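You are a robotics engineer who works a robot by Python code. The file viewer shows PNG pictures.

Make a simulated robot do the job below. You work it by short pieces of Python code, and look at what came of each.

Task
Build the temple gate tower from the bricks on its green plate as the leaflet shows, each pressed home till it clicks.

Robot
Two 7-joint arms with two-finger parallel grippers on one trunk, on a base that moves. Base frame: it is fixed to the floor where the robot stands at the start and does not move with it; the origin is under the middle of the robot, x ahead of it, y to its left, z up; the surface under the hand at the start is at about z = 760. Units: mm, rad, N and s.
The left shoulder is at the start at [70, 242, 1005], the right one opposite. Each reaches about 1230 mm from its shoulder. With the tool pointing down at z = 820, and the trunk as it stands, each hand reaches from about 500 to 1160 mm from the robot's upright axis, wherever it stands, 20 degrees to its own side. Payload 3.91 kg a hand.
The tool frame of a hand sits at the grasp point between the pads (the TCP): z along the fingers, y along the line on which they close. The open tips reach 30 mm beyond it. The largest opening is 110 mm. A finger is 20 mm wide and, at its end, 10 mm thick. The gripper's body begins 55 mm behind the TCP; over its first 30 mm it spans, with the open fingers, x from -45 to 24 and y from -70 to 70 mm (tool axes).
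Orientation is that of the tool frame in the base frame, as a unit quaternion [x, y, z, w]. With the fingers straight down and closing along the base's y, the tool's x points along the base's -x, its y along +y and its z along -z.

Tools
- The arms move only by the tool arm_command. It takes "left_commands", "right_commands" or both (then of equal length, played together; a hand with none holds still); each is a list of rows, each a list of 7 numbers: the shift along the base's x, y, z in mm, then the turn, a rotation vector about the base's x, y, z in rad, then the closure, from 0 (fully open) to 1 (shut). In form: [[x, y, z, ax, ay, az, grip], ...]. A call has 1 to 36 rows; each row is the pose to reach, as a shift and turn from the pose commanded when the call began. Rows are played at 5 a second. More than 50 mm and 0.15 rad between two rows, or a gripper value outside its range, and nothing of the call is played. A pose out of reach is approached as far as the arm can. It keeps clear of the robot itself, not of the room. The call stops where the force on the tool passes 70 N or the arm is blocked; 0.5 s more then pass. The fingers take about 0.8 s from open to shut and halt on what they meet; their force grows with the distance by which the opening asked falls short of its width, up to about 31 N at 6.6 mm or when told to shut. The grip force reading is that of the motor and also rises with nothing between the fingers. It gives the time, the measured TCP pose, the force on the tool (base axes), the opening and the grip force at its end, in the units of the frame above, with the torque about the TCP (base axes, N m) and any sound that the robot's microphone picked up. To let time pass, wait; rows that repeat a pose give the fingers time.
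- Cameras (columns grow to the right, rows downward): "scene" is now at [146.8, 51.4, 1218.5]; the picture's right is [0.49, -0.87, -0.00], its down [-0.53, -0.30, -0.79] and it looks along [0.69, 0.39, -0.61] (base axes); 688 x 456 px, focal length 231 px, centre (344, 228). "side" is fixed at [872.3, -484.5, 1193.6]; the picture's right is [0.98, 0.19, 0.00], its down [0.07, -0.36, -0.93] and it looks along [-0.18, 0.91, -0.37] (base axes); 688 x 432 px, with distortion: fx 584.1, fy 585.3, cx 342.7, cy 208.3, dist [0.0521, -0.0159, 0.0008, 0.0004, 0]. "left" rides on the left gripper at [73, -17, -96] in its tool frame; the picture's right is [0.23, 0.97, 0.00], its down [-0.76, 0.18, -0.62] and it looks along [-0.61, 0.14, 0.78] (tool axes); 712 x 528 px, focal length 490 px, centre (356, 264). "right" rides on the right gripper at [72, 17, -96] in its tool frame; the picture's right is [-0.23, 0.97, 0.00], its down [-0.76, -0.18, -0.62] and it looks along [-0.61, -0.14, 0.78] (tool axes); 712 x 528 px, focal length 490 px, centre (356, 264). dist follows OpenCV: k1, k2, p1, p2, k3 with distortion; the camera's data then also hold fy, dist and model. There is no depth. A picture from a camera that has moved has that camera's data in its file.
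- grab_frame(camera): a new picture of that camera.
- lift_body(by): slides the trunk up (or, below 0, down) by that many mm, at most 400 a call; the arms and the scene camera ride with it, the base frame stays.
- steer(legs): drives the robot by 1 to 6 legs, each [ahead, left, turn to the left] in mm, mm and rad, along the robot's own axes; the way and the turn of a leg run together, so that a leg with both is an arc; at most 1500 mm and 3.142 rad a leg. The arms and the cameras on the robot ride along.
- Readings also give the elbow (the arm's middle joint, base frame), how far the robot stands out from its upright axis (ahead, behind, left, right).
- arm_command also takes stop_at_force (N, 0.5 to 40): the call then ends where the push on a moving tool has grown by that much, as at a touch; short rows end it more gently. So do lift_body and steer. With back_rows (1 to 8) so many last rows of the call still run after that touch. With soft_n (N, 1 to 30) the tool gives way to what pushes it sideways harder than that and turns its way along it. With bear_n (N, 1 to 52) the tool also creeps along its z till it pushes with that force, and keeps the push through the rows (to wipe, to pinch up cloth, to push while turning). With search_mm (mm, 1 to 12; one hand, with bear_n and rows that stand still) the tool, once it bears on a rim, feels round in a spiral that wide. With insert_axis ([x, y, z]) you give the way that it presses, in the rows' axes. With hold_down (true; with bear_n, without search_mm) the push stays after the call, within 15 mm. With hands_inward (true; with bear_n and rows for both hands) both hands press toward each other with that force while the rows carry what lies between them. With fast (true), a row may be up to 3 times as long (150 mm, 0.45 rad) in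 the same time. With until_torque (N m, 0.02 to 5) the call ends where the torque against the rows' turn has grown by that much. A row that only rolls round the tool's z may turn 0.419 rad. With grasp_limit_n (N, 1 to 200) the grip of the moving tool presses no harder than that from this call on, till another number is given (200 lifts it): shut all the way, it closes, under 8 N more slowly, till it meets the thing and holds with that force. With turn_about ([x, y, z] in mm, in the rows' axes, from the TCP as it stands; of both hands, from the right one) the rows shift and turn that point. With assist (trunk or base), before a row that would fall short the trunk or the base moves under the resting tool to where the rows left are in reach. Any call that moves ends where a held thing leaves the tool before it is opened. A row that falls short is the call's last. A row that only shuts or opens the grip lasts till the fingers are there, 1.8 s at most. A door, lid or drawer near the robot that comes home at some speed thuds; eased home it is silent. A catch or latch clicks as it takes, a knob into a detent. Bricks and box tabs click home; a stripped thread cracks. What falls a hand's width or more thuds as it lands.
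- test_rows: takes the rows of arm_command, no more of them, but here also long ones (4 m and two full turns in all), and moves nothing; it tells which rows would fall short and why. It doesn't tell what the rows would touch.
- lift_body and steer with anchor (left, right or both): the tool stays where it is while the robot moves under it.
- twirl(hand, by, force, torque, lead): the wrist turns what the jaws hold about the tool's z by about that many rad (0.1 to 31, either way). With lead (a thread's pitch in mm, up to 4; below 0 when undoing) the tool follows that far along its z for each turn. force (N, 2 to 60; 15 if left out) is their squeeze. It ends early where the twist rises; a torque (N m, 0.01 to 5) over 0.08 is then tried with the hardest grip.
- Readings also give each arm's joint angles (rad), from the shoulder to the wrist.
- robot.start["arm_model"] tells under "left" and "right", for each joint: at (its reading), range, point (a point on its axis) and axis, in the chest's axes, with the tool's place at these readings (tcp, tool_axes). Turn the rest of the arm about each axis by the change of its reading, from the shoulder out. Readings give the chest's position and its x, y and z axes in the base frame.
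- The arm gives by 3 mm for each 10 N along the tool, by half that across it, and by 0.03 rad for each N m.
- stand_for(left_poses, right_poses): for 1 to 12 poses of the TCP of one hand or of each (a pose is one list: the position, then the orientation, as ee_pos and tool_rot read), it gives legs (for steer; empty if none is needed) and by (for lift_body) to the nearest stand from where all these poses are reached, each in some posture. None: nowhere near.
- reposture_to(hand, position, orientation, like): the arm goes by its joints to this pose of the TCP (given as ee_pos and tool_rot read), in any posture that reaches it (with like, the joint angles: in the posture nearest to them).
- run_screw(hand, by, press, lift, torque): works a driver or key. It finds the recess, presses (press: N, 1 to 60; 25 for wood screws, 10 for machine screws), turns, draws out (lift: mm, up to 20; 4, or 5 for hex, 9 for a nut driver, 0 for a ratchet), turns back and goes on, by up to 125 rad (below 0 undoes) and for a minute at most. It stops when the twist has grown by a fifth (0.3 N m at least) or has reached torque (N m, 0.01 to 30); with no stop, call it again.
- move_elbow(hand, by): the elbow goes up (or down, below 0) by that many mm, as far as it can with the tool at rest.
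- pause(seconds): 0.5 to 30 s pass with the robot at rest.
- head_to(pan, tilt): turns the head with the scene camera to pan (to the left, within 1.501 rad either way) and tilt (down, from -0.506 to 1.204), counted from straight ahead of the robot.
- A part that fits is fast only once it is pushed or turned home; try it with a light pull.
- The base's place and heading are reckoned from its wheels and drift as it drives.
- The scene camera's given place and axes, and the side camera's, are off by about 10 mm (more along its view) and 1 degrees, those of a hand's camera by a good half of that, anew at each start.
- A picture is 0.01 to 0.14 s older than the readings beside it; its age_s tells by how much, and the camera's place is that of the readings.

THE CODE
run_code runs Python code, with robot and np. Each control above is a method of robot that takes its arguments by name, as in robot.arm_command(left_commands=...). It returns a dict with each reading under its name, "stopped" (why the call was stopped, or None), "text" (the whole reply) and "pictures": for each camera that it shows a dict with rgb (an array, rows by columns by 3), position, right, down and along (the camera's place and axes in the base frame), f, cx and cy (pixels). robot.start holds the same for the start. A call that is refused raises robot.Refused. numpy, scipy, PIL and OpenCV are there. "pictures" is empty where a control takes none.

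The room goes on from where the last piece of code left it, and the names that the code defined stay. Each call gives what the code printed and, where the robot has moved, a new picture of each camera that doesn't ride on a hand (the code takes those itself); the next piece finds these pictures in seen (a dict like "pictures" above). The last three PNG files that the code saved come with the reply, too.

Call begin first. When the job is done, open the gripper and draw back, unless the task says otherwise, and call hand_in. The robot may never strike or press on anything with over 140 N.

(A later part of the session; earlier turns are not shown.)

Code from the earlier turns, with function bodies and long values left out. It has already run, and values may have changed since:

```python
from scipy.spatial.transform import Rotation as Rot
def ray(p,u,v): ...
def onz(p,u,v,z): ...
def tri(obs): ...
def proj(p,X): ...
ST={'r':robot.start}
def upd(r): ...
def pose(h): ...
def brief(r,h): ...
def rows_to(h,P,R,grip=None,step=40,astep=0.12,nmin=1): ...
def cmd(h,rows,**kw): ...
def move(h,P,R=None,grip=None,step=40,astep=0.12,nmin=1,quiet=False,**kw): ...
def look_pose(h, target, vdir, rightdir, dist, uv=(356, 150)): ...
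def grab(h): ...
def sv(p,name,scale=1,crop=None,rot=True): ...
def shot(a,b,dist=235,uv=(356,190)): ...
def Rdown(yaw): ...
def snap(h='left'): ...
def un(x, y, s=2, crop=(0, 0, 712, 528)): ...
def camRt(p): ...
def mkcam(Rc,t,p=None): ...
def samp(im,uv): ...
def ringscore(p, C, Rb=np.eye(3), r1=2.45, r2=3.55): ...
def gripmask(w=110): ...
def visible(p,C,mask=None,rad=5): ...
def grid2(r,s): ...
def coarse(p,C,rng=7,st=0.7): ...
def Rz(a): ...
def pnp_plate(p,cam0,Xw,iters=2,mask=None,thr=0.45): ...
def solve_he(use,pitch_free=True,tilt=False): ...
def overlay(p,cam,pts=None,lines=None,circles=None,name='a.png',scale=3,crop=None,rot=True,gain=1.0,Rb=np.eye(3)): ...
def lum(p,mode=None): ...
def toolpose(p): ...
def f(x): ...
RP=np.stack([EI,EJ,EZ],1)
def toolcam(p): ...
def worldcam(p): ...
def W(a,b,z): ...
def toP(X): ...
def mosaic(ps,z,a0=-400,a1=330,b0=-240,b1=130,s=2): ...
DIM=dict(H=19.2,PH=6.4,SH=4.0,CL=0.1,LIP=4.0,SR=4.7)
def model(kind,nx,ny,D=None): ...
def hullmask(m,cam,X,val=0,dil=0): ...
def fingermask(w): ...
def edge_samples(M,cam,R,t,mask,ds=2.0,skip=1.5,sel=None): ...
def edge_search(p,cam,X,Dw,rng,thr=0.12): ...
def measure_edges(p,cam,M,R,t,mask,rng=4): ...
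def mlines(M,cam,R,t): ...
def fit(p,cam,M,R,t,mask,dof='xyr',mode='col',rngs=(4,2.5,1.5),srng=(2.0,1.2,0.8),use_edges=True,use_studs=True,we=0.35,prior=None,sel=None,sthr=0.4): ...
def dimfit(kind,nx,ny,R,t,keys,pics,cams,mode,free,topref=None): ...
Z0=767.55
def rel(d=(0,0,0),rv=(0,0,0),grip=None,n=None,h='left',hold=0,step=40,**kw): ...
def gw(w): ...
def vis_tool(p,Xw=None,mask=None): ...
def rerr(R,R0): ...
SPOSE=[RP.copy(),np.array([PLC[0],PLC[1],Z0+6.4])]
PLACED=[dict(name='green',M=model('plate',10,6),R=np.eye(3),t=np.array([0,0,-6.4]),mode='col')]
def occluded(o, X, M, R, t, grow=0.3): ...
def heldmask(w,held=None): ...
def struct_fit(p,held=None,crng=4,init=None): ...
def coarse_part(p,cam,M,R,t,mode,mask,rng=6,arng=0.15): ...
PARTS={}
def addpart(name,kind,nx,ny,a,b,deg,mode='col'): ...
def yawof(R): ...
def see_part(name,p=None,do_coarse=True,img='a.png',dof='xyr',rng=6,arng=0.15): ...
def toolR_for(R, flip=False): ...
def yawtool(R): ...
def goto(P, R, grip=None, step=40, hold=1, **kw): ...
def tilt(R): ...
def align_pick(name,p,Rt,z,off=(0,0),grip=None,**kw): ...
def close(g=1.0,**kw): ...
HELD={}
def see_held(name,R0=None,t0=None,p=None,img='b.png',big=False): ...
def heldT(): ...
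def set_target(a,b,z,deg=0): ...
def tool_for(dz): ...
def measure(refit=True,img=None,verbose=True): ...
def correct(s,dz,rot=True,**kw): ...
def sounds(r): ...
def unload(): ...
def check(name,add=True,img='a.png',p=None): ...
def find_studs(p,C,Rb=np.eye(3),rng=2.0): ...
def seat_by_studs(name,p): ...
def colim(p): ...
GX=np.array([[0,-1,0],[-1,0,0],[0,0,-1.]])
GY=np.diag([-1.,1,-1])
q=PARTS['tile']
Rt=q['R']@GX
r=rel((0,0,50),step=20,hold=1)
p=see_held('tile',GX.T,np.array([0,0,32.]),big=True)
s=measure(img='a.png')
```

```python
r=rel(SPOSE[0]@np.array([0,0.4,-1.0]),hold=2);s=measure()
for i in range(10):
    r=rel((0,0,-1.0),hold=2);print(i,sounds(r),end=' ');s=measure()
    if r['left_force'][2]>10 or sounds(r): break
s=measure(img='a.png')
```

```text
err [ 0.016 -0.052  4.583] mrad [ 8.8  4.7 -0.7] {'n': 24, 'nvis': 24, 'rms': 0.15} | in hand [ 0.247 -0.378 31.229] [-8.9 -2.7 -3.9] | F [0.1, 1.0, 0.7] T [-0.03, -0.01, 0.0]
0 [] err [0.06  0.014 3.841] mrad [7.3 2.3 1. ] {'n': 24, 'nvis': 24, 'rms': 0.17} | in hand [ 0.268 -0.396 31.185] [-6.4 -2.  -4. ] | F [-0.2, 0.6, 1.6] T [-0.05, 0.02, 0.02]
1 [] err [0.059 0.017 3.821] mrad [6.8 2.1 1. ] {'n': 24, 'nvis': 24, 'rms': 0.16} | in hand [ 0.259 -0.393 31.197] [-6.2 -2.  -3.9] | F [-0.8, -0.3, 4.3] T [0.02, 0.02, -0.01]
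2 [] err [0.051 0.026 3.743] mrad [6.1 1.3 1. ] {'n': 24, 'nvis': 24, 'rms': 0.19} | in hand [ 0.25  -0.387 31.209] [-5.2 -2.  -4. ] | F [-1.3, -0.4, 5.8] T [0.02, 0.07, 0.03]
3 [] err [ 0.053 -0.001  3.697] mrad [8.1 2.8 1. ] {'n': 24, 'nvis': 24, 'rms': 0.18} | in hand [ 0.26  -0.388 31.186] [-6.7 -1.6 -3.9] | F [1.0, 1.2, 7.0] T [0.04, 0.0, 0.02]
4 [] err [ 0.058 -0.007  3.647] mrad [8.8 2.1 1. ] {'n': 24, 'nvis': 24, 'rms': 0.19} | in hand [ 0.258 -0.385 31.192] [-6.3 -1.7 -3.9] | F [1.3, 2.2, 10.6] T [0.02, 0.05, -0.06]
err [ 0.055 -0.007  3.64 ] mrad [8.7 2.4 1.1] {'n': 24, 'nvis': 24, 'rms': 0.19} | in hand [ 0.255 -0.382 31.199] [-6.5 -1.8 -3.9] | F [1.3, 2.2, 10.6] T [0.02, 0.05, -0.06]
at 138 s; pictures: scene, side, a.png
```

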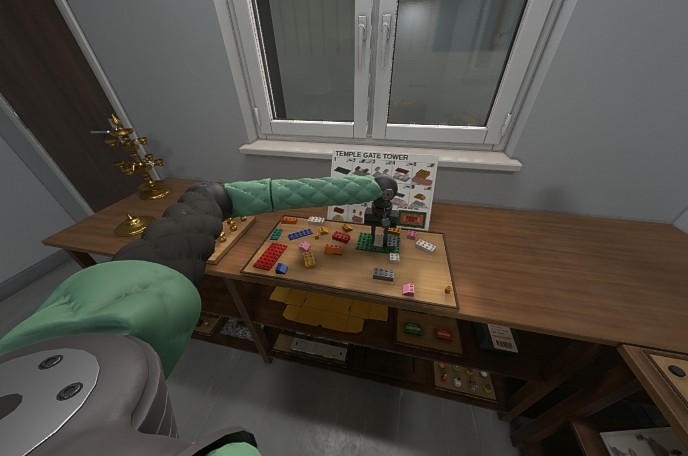

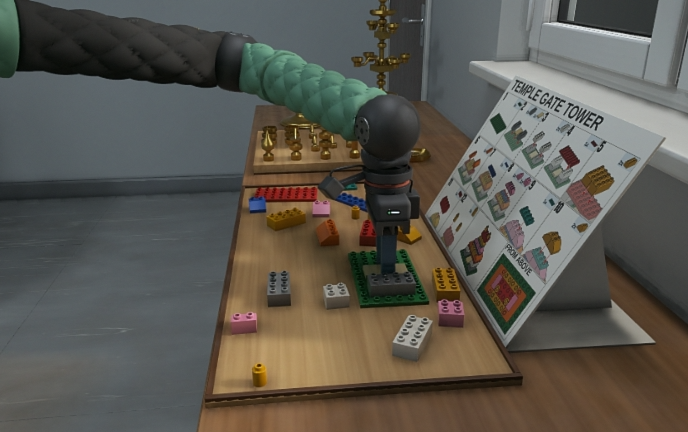

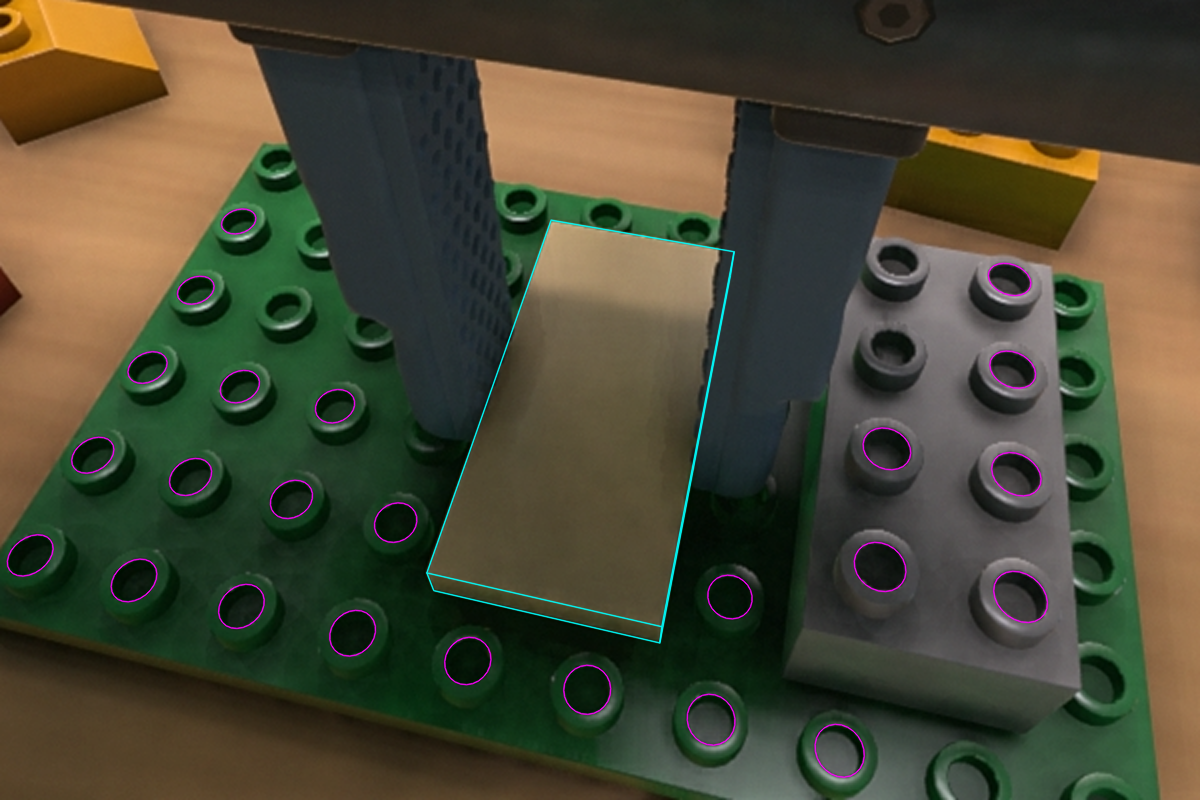

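```python
unload()
r=rel(grip=gw(38),hold=2);print(sounds(r))
r=rel((0,0,20),step=10,hold=2)
s=check('tile',add=False,img='a.png')
def tool_err(s,P,R):
    Rs=SPOSE[0];return Rs@(np.array(P)-s['P']),Rs@Rot.from_matrix(R@s['R'].T).as_rotvec()
d,rv=tool_err(s,[0,0,6.4+3.5+30+4],GX)
r=rel(grip=gw(6),hold=2);r=rel(d,rv,hold=2)
def press_top(maxF=35,step=1.5,n=25,after=2):
    clicked=False
    for i in range(n):
        r=rel((0,0,-step),hold=2);F=r.get('left_mean force',r['left_force'])
        print(i,sounds(r),F,r['left_torque'],r['left_ee_pos'][2])
        if any('click' in x for x in sounds(r)): clicked=True
        if clicked:
            after-=1
            if after<0: break
        if F[2]>maxF or r['stopped']: break
    return clicked
print(press_top())
```

```text
unloaded [0.1, 0.7, 3.5] []
[]
seat tile [ 2.141 -2.447 11.965] [ 130.3 -171.2  -39.3] {'ns': 0, 'ne': 64, 'rs': 0, 're': 0.16} {'n': 28, 'nvis': 36, 'rms': 0.12} {'green': (22, [-0.01, 0.01]), 'grayB': (6, [0.0, -0.02])}
plate now at [  0.586   1.177 774.125] yaw -0.35
0 [] [0.32, 0.14, -0.16] [-0.01, -0.03, 0.02] 815.5
1 [] [0.04, 0.59, -0.49] [-0.01, 0.01, -0.03] 814.6
2 [] [0.94, 0.24, 2.05] [0.04, -0.05, 0.05] 814.8
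3 [] [-1.83, 0.09, 4.97] [0.01, -0.01, 0.0] 814.7
4 [] [-2.02, 0.94, 8.67] [0.01, 0.03, 0.0] 814.6
5 [] [-3.06, 0.87, 13.19] [0.07, 0.08, 0.01] 814.5
6 [] [1.2, 0.33, 14.97] [0.01, -0.03, 0.01] 814.4
7 [] [-3.08, 0.75, 19.26] [0.06, 0.14, 0.02] 812.0
8 [] [-0.34, 1.07, 21.38] [0.05, 0.05, 0.04] 811.9
9 ['heard: click'] [-0.08, 0.3, 19.9] [0.0, 0.04, -0.02] 810.0
10 [] [-1.78, 2.28, 21.01] [0.06, 0.01, 0.0] 810.0
11 [] [-4.09, -0.43, 24.83] [0.03, 0.11, 0.0] 810.0
True
at 151 s; pictures: scene, side, a.png
```

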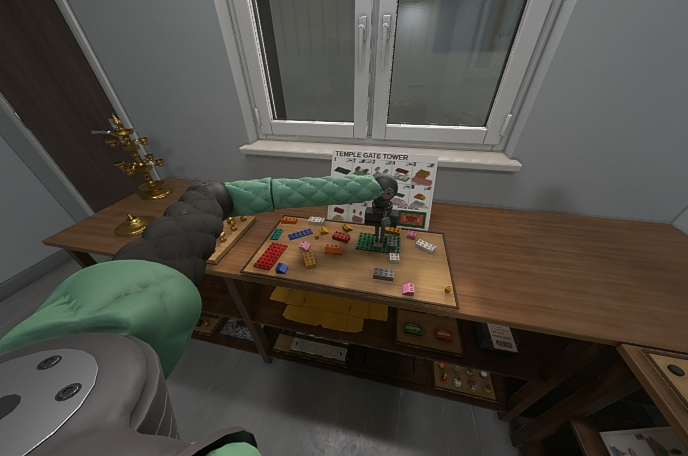

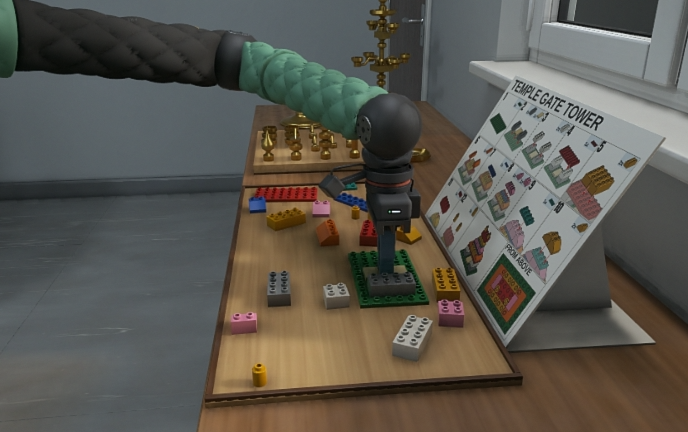

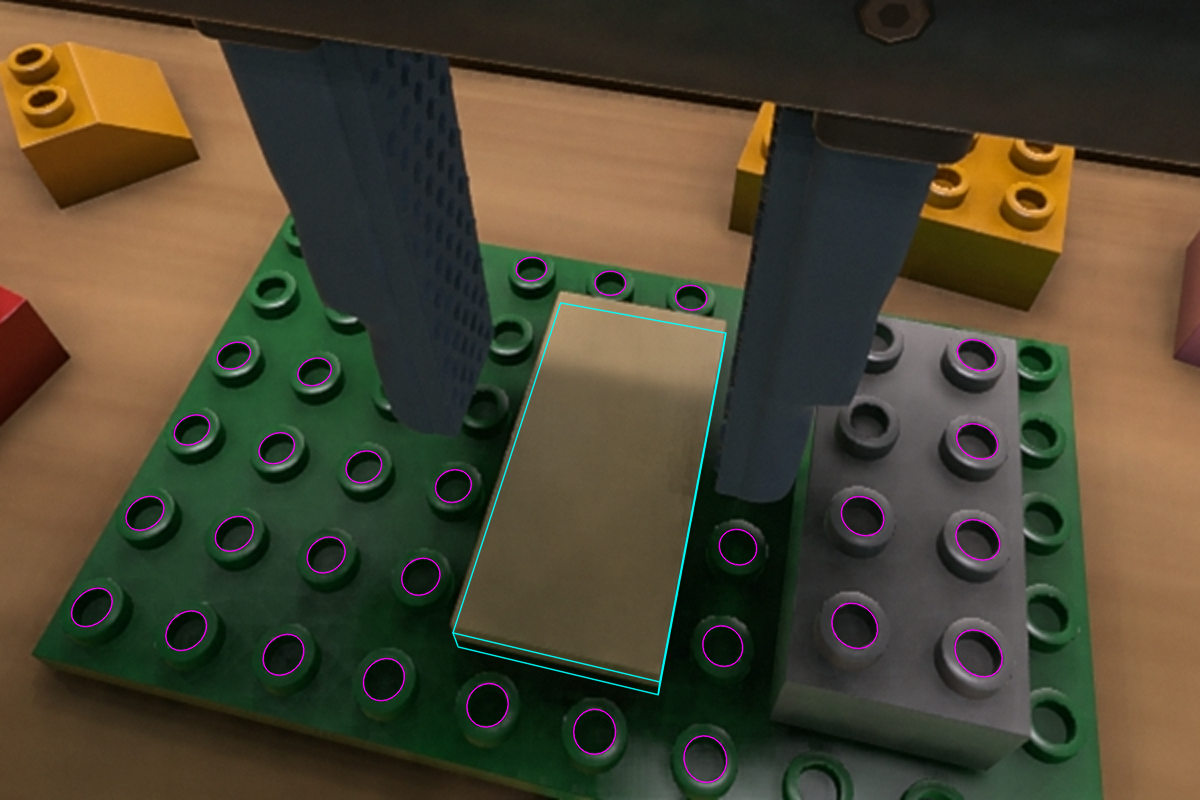

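```python
r=rel((0,0,45),step=15,hold=1);r=rel(grip=gw(76),hold=2)
s=check('tile',img='c.png')
def choose(name,G,allow_flip=True):
    q=PARTS[name];opts=[q['R']]+([q['R']@Rz(np.pi)] if allow_flip else [])
    R=min(opts,key=lambda R:abs(yawtool(R@G)-0.9));q['R']=R
    print(name,'yaw from RA',round(yawtool(R@G),2));return R@G
def travel(P,R,grip=None,zs=None):
    zs=zs or SAFE[0];p0,R0=pose('left')
    if p0[2]<zs-3: rel((0,0,zs-p0[2]),step=25)
    goto([P[0],P[1],max(zs,P[2])],R,grip,hold=0 if P[2]<zs else 2)
    if P[2]<zs: goto(P,R,grip,hold=2,step=30)
SAFE=[880]
def look(name,G,w,z=850,flip=True,img='a.png',**kw):
    q=PARTS[name];Rt=choose(name,G,flip)
    travel(q['t']*[1,1,0]+[0,0,z],Rt,gw(w))
    return see_part(name,img=img,**kw)
def pick(name,G,tipz,off=(0,0),p=None,grip=1.0,**kw):
    q=PARTS[name];p=p or see_part(name,do_coarse=False,img=None)
    ztop=Z0+q['M']['h']+(4.5 if len(q['M']['studs']) else 0)
    align_pick(name,p,q['R']@G,ztop+36,off)
    p=see_part(name,do_coarse=False,dof='xyzr',img=None);zz=0.5*(q['t'][2]+Z0) if abs(q['t'][2]-Z0)<2 else Z0
    if abs(q['t'][2]-Z0)>=2: q['t'][2]=Z0;see_part(name,p=p,do_coarse=False,img=None)
    r=align_pick(name,p,q['R']@G,zz+30+tipz,off,step=10,stop_at_force=5)
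    if r['stopped']: rel((0,0,25));return False
    close(grip,**kw)
    r=rel((0,0,20),step=7);r=rel((0,0,45),step=20,hold=2);print(r['stopped'],r['left_grip_width'],sounds(r))
    see_held(name,G.T,G.T@np.array([-off[0],-off[1],-30-tipz]),big=True)
    return True
p=look('grayA',GY,76)
pick('grayA',GY,7,p=p)
```

```text
seat tile [ 0.039 -0.037  0.693] [-3.1  4.   0.7] {'ns': 0, 'ne': 111, 'rs': 0, 're': 0.08} {'n': 31, 'nvis': 31, 'rms': 0.12} {'green': (27, [0.01, -0.02]), 'grayB': (4, [-0.03, 0.01])}
plate now at [  1.412   1.178 773.827] yaw -0.21
grayA yaw from RA 1.57
grayA at [  31.522 -156.58   767.55 ] yaw 90.19 score 0.83 {'ns': 8, 'ne': 128, 'rs': 0.28, 're': 0.25} in tool [ 0.275 -0.021 82.408]
grayA at [  30.574 -155.899  767.954] yaw 90.15 score None {'ns': 8, 'ne': 128, 'rs': 0.17, 're': 0.32} in tool [ 0.145  1.052 59.823]
grip 62.5 30.3 [-0.5, -0.3, 0.8] None
None 62.5 []
held grayA t [ 0.161 -0.077 36.143] rot(mrad) [-14.6  -5.5   1. ] {'ns': 7, 'ne': 92, 'rs': 0.18, 're': 0.08}
at 162 s; pictures: scene, side, c.png, a.png, b.png
```

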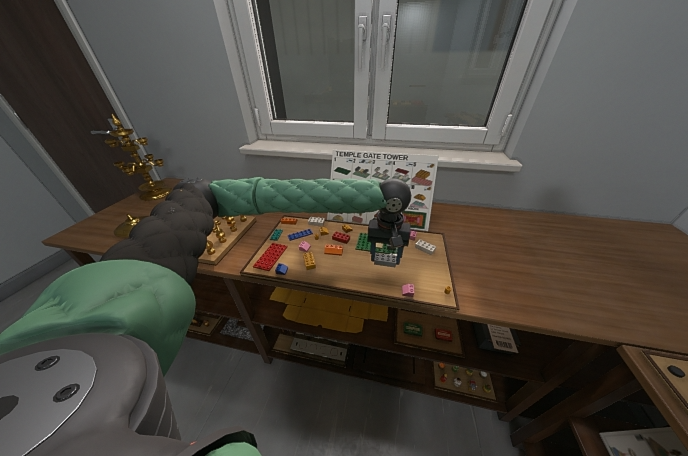

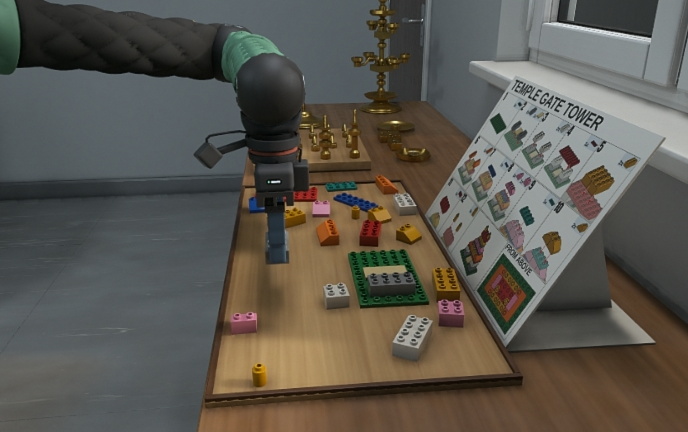

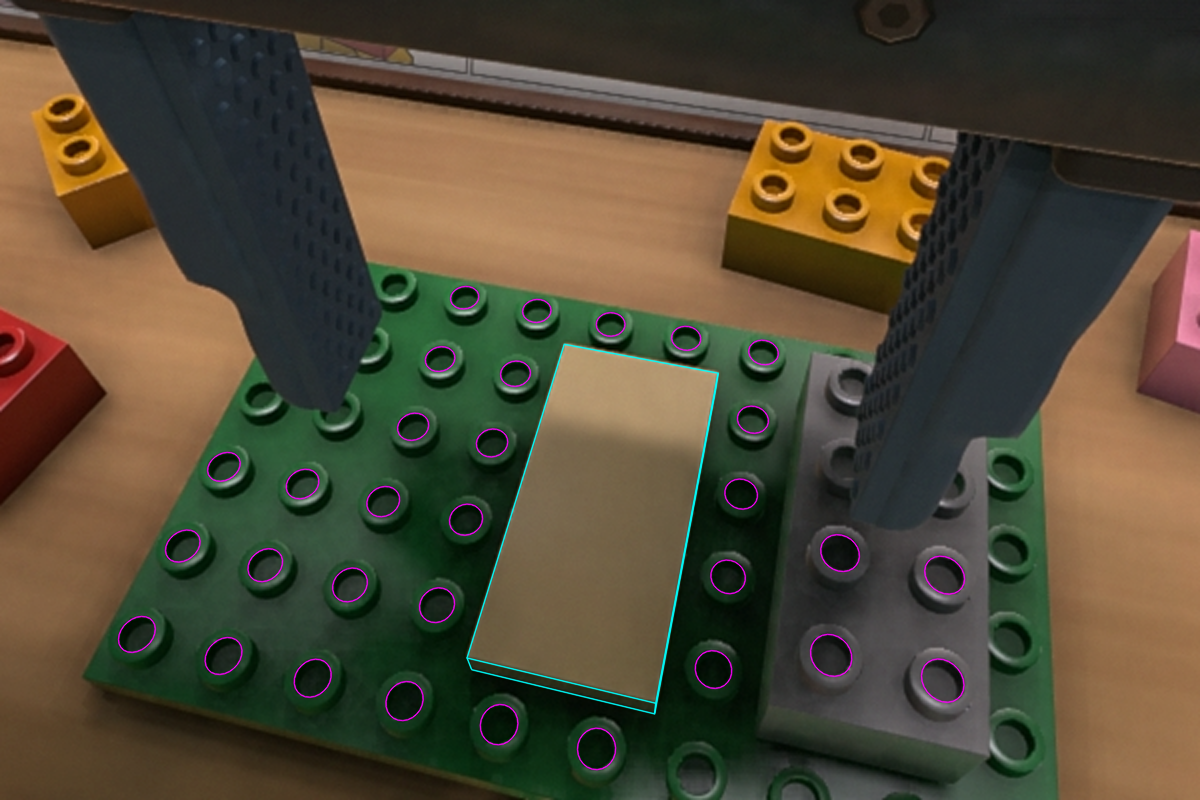

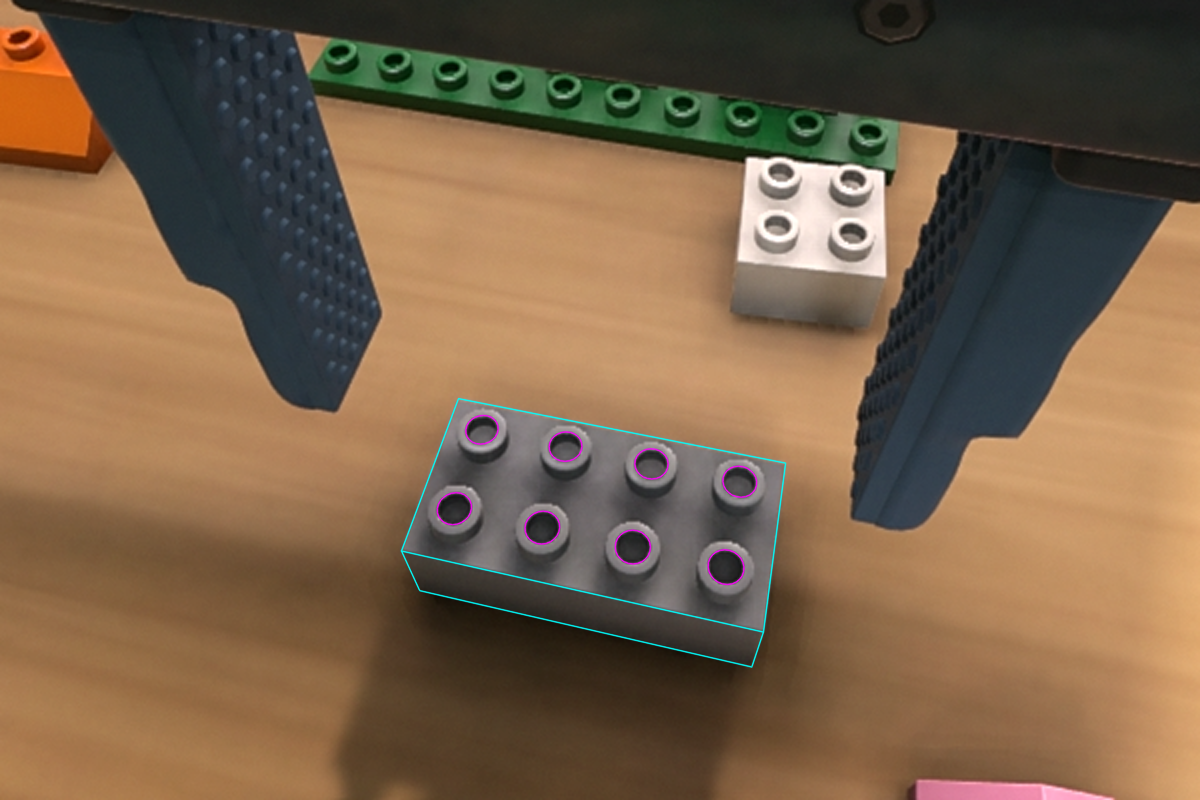

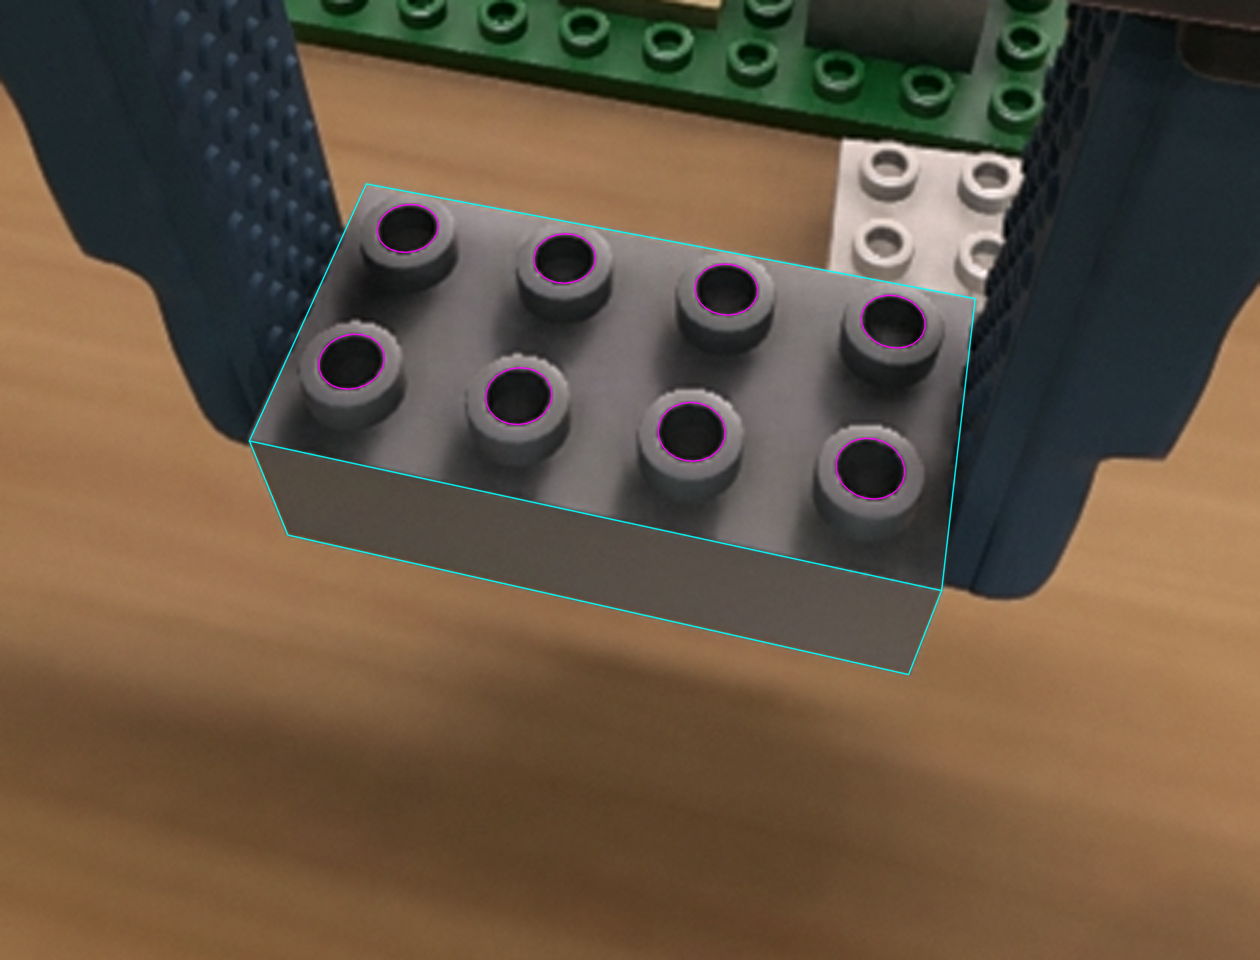

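```python
def hover(img='a.png',z0=45):
    P,R=tool_for(z0);travel(P,R);s=measure()
    correct(s,15,rot=(0.6,0.6,1));s=measure()
    correct(s,7.5,rot=(0.6,0.6,1));s=measure()
    for i in range(3):
        correct(s,5.8,rot=(0.3,0.3,1));s=measure(img=img)
        if np.linalg.norm(s['e'][:2])<0.5: break
    return s
def Fz(r): return r.get('left_mean force',r['left_force'])[2]
def press(maxF=34,stopF=None,img='a.png',n=30,after=2,eng=4.1):
    clicked=False;s=measure(verbose=False)
    for i in range(n):
        F=Fz(ST['r']);d=np.array([0,0,-1.0 if F<6 else -2.0])
        if F<1.5 and s['e'][2]>4.4: d[:2]=-0.6*s['e'][:2]
        r=rel(SPOSE[0]@d,hold=2);s=measure(verbose=False);F=Fz(r)
        print(i,sounds(r),'e',s['e'].round(2),(s['er']*1000).round(0),'F',r.get('left_mean force'),'hand z',HELD['t'][2].round(1),s['info']['n'])
        if any('click' in x for x in sounds(r)): clicked=True
        if clicked:
            after-=1
            if after<0: break
        if F>7 and s['e'][2]>eng and not clicked: print('NOT ENGAGED');break
        if F>(stopF or maxF) or r['stopped']: break
    if img: measure(img=img,verbose=False)
    return clicked
def release(w,up=40):
    unload();r=rel(grip=gw(w),hold=2);a=sounds(r);r=rel((0,0,12),step=6);a+=sounds(r);r=rel((0,0,up-12),step=20,hold=2);print('released',a+sounds(r))
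def verify(name,img='b.png'):
    p=snap();s=check(name,p=p,img=img)
    if len(PARTS[name]['M']['studs']): seat_by_studs(name,p)
    return s
set_target(-48,0,0,180)
s=hover()
ok=press()
if ok: release(76);verify('grayA')
```

```text
err [-2.051 -0.555 45.125] mrad [-6.   8.6  6.6] {'n': 13, 'nvis': 13, 'rms': 0.13} | in hand [ 0.192 -0.062 36.225] [-15.7  -9.4  -0.3] | F [0.0, -0.2, 0.6] T [-0.02, -0.01, -0.03]
err [ 0.367 -0.047 14.16 ] mrad [ 7.3  1.2 -3.8] {'n': 9, 'nvis': 9, 'rms': 0.11} | in hand [ 0.293 -0.189 36.078] [-11.   -8.9   2. ] | F [0.4, -0.1, 0.0] T [0.03, 0.0, 0.01]
err [0.029 0.355 8.099] mrad [-2.7  1.2 -3.7] {'n': 8, 'nvis': 8, 'rms': 0.13} | in hand [ 0.239 -0.179 36.124] [-11.3 -10.5   1.6] | F [0.2, -0.7, -0.8] T [0.01, -0.01, 0.0]
err [ 0.904 -0.19   5.965] mrad [-3.8  5.4  5.1] {'n': 9, 'nvis': 9, 'rms': 0.18} | in hand [ 0.227 -0.163 36.134] [-12.  -10.6   1. ] | F [-0.3, 1.0, 0.2] T [0.03, 0.01, 0.01]
err [-0.565  0.225  5.246] mrad [-1.1 -4.5 -4.3] {'n': 8, 'nvis': 8, 'rms': 0.14} | in hand [ 0.217 -0.169 36.148] [-11.5 -10.6   1.3] | F [0.6, -0.3, -0.2] T [0.0, -0.03, 0.01]
err [ 0.222 -0.165  6.548] mrad [ 5.1 -1.8  5.2] {'n': 8, 'nvis': 8, 'rms': 0.11} | in hand [ 0.239 -0.171 36.127] [-11.9 -10.    1.1] | F [-0.9, -0.4, -0.3] T [-0.04, 0.01, -0.01]
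0 [] e [-0.08  0.38  5.11] [ 6. -1.  6.] F [-0.01, 0.07, 0.05] hand z 36.2 8
1 [] e [-0.21 -0.03  3.83] [ 6. -0.  5.] F [-0.11, -0.07, 0.11] hand z 36.2 8
2 [] e [-0.22 -0.08  3.84] [5. 0. 5.] F [-0.27, -0.28, -0.07] hand z 36.2 8
3 [] e [-0.54 -0.17  3.06] [ 5. -1.  4.] F [0.71, 0.12, 2.06] hand z 36.2 8
4 [] e [-0.53 -0.14  3.04] [ 4. -0.  3.] F [-0.61, -0.57, 3.14] hand z 36.2 8
5 [] e [-0.56 -0.17  2.76] [3. 0. 4.] F [1.65, 1.15, 6.23] hand z 36.2 8
6 [] e [-0.54 -0.15  2.7 ] [4. 3. 4.] F [0.13, 2.75, 11.39] hand z 36.2 8
7 [] e [-0.56 -0.16  2.44] [-2.  6.  5.] F [-2.93, 3.12, 15.53] hand z 36.2 8
8 [] e [-0.54 -0.13  2.22] [1. 3. 4.] F [-2.58, 1.96, 19.29] hand z 36.2 8
9 [] e [-0.58 -0.13 -0.08] [-1.  6.  3.] F [-2.75, 1.1, 17.35] hand z 36.2 9
10 ['heard: click'] e [-0.59 -0.13 -0.22] [-2.  5.  3.] F [-2.73, 1.35, 21.42] hand z 36.2 9
11 [] e [-0.56 -0.15 -0.28] [-6.  8.  3.] F [-2.6, 1.33, 26.27] hand z 36.1 9
12 [] e [-0.58 -0.13 -0.34] [-4.  7.  2.] F [-3.58, 2.06, 30.23] hand z 36.2 9
unloaded [0.5, -0.6, 1.7] []
released []
seat grayA [-0.446 -0.205 -0.057] [-7.9 11.6  2. ] {'ns': 8, 'ne': 130, 'rs': 0.27, 're': 0.13} {'n': 18, 'nvis': 18, 'rms': 0.15} {'green': (10, [0.04, 0.05]), 'grayA': (8, [-0.02, -0.08])}
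plate now at [  0.397  -1.859 774.501] yaw 1.05
grayA height over seat by studs 0.16 +- 0.07 8 {'n': 18, 'nvis': 18, 'rms': 0.15}
at 184 s; pictures: scene, side, a.png, b.png
```

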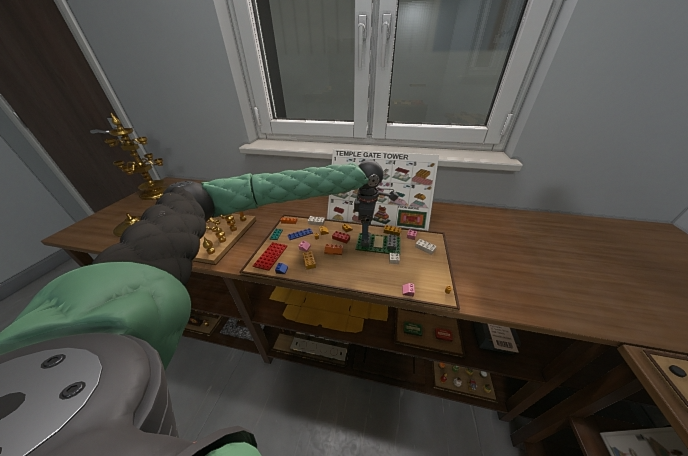

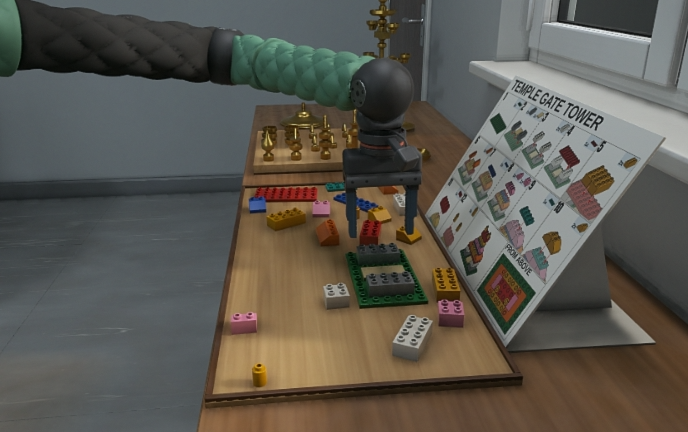

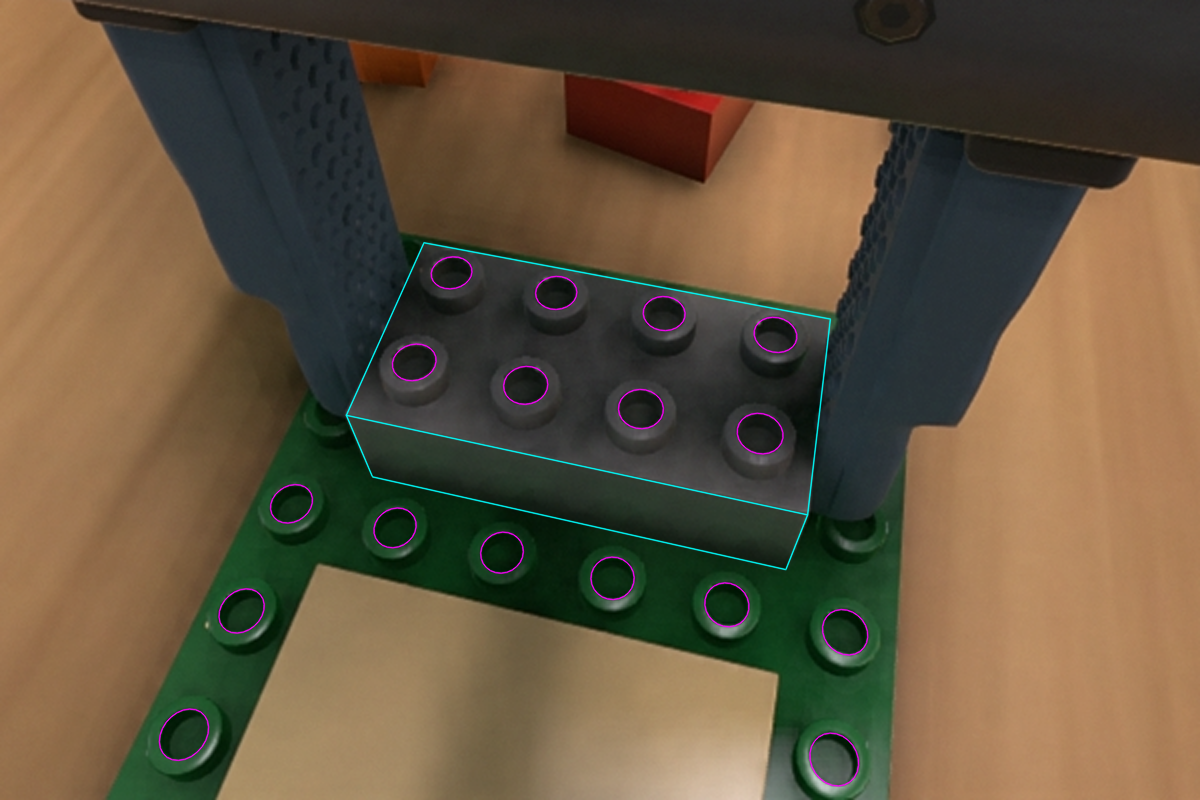

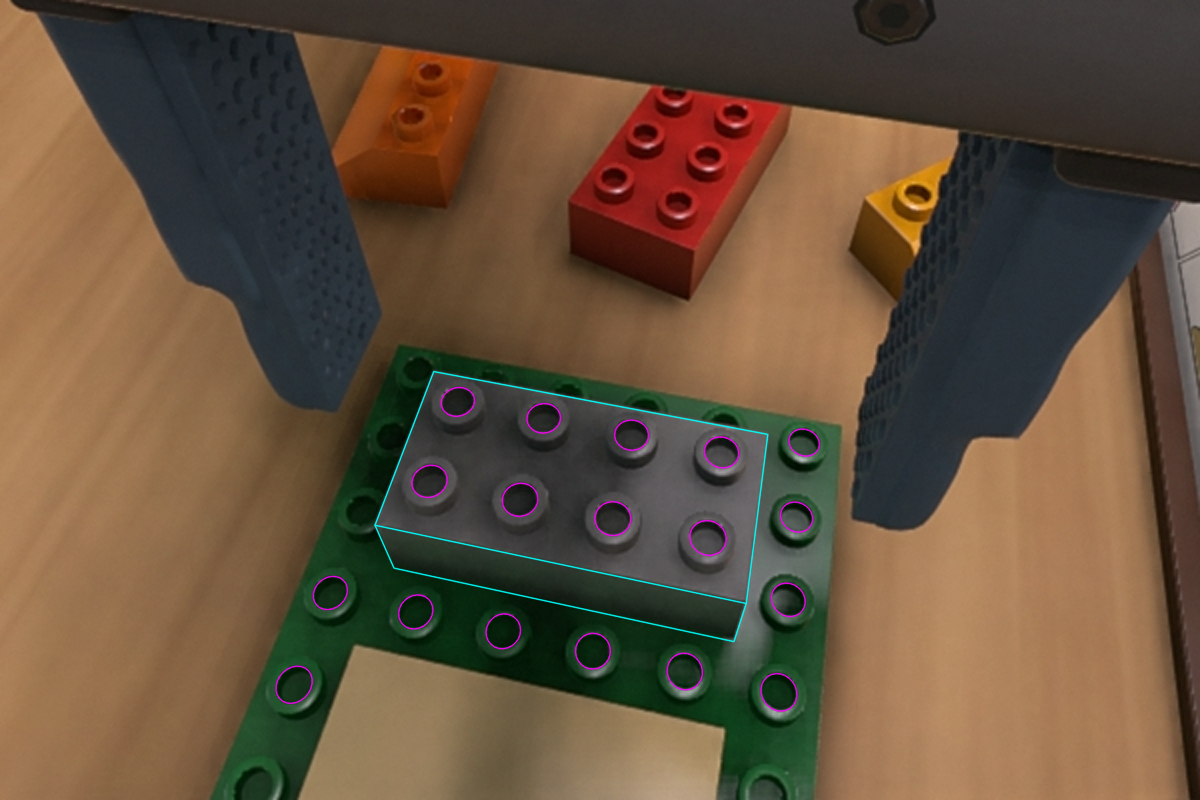

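```python
def track(s,p):
    P,Rt=toolpose(p);Rs=Rt@s['R'].T;Rn=RP@Rz(np.radians(yawof(Rs)));t=P-Rn@s['P'];t[2]=Z0+6.4
    SPOSE[0]=Rn;SPOSE[1]=t
def verify(name,img='b.png'):
    p=snap();s=check(name,p=p,img=img);track(s,p)
    if len(PARTS[name]['M']['studs']): seat_by_studs(name,p)
    return s
p=snap();track(struct_fit(p),p)
p=look('whiteA',GY,76)
```

```text
whiteA yaw from RA 1.05
whiteA at [169.019   4.947 767.55 ] yaw 60.73 score 0.82 {'ns': 8, 'ne': 127, 'rs': 0.15, 're': 0.28} in tool [-2.908  3.408 80.993]
at 189 s; pictures: scene, side, a.png
```

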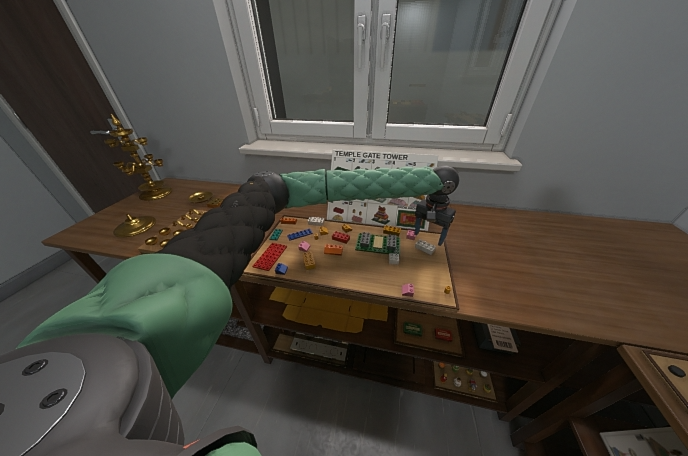

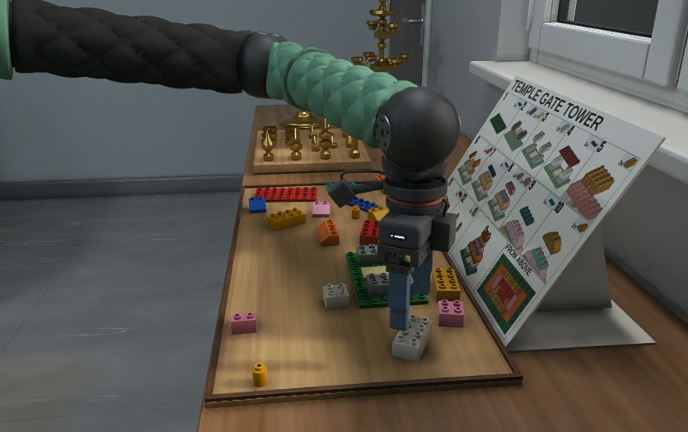

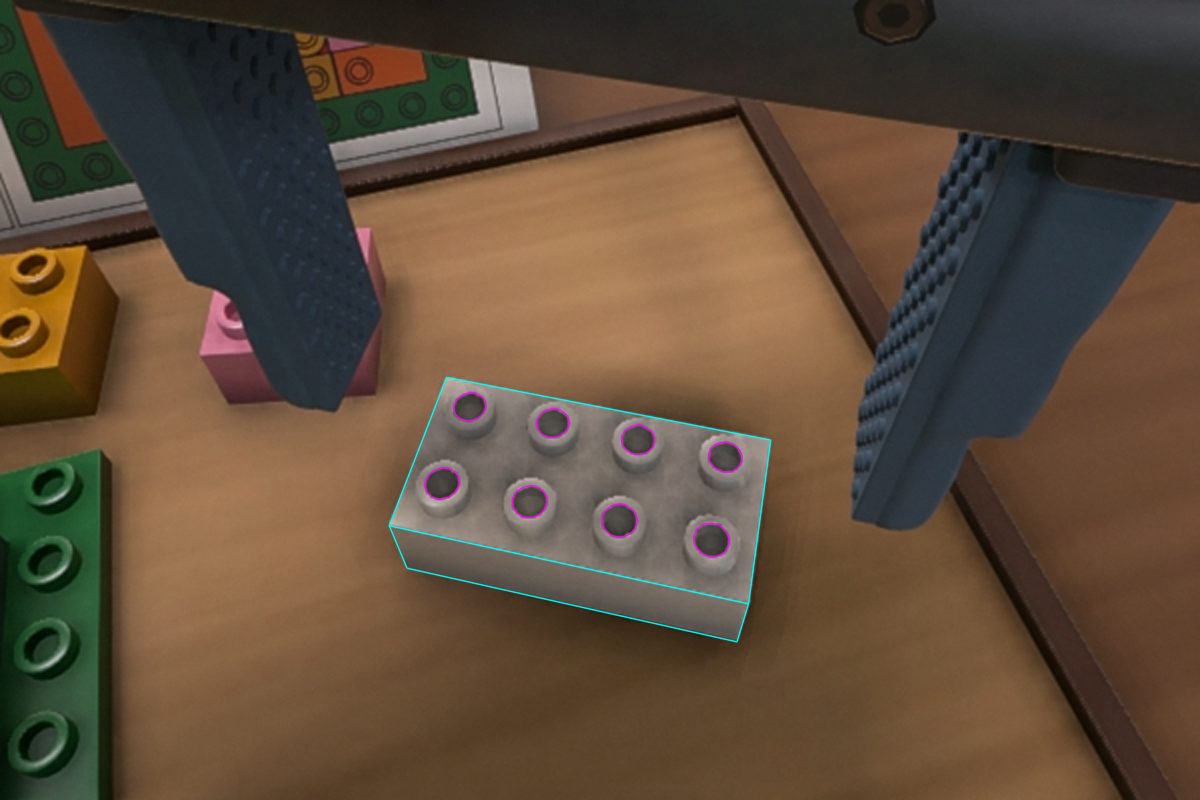

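```python
if pick('whiteA',GY,6,p=p):
    set_target(48,0,19.2,0)
    s=hover();print(s['per'])
```

```text
whiteA at [168.674   6.131 767.785] yaw 60.8 score None {'ns': 8, 'ne': 127, 'rs': 0.21, 're': 0.33} in tool [ 0.303 -0.868 59.14 ]
grip 62.5 30.8 [0.2, 1.1, 0.9] None
None 62.5 []
held whiteA t [-0.296 -0.241 36.88 ] rot(mrad) [-2.6  1.  -2.5] {'ns': 7, 'ne': 91, 'rs': 0.27, 're': 0.14}
err [-0.708 -0.084 45.232] mrad [ 7.7 -4.   5.8] {'n': 12, 'nvis': 12, 'rms': 0.12} | in hand [-0.335 -0.186 37.019] [-5.4 -3.4 -5.4] | F [-0.6, -0.5, -1.0] T [-0.01, 0.05, -0.01]
err [ 0.466 -0.123 15.206] mrad [-1.5 -3.9 -4. ] {'n': 8, 'nvis': 8, 'rms': 0.11} | in hand [-0.267 -0.242 36.908] [-3.9 -3.5 -3.9] | F [0.8, 0.3, 0.1] T [0.03, 0.02, -0.02]
err [-0.313  0.077  6.901] mrad [-7.5  5.1 -5.1] {'n': 8, 'nvis': 8, 'rms': 0.13} | in hand [-0.276 -0.294 36.927] [-1.8 -3.6 -2.7] | F [-0.1, -0.7, 0.2] T [0.01, 0.04, 0.01]
err [ 0.049 -0.12   6.295] mrad [4.2 0.6 4.1] {'n': 8, 'nvis': 8, 'rms': 0.13} | in hand [-0.295 -0.263 36.958] [-2.8 -3.7 -3. ] | F [-0.7, -0.3, -0.8] T [-0.05, -0.02, 0.0]
{'green': (8, [0.01, 0.01])}
at 201 s; pictures: scene, side, b.png, a.png
```

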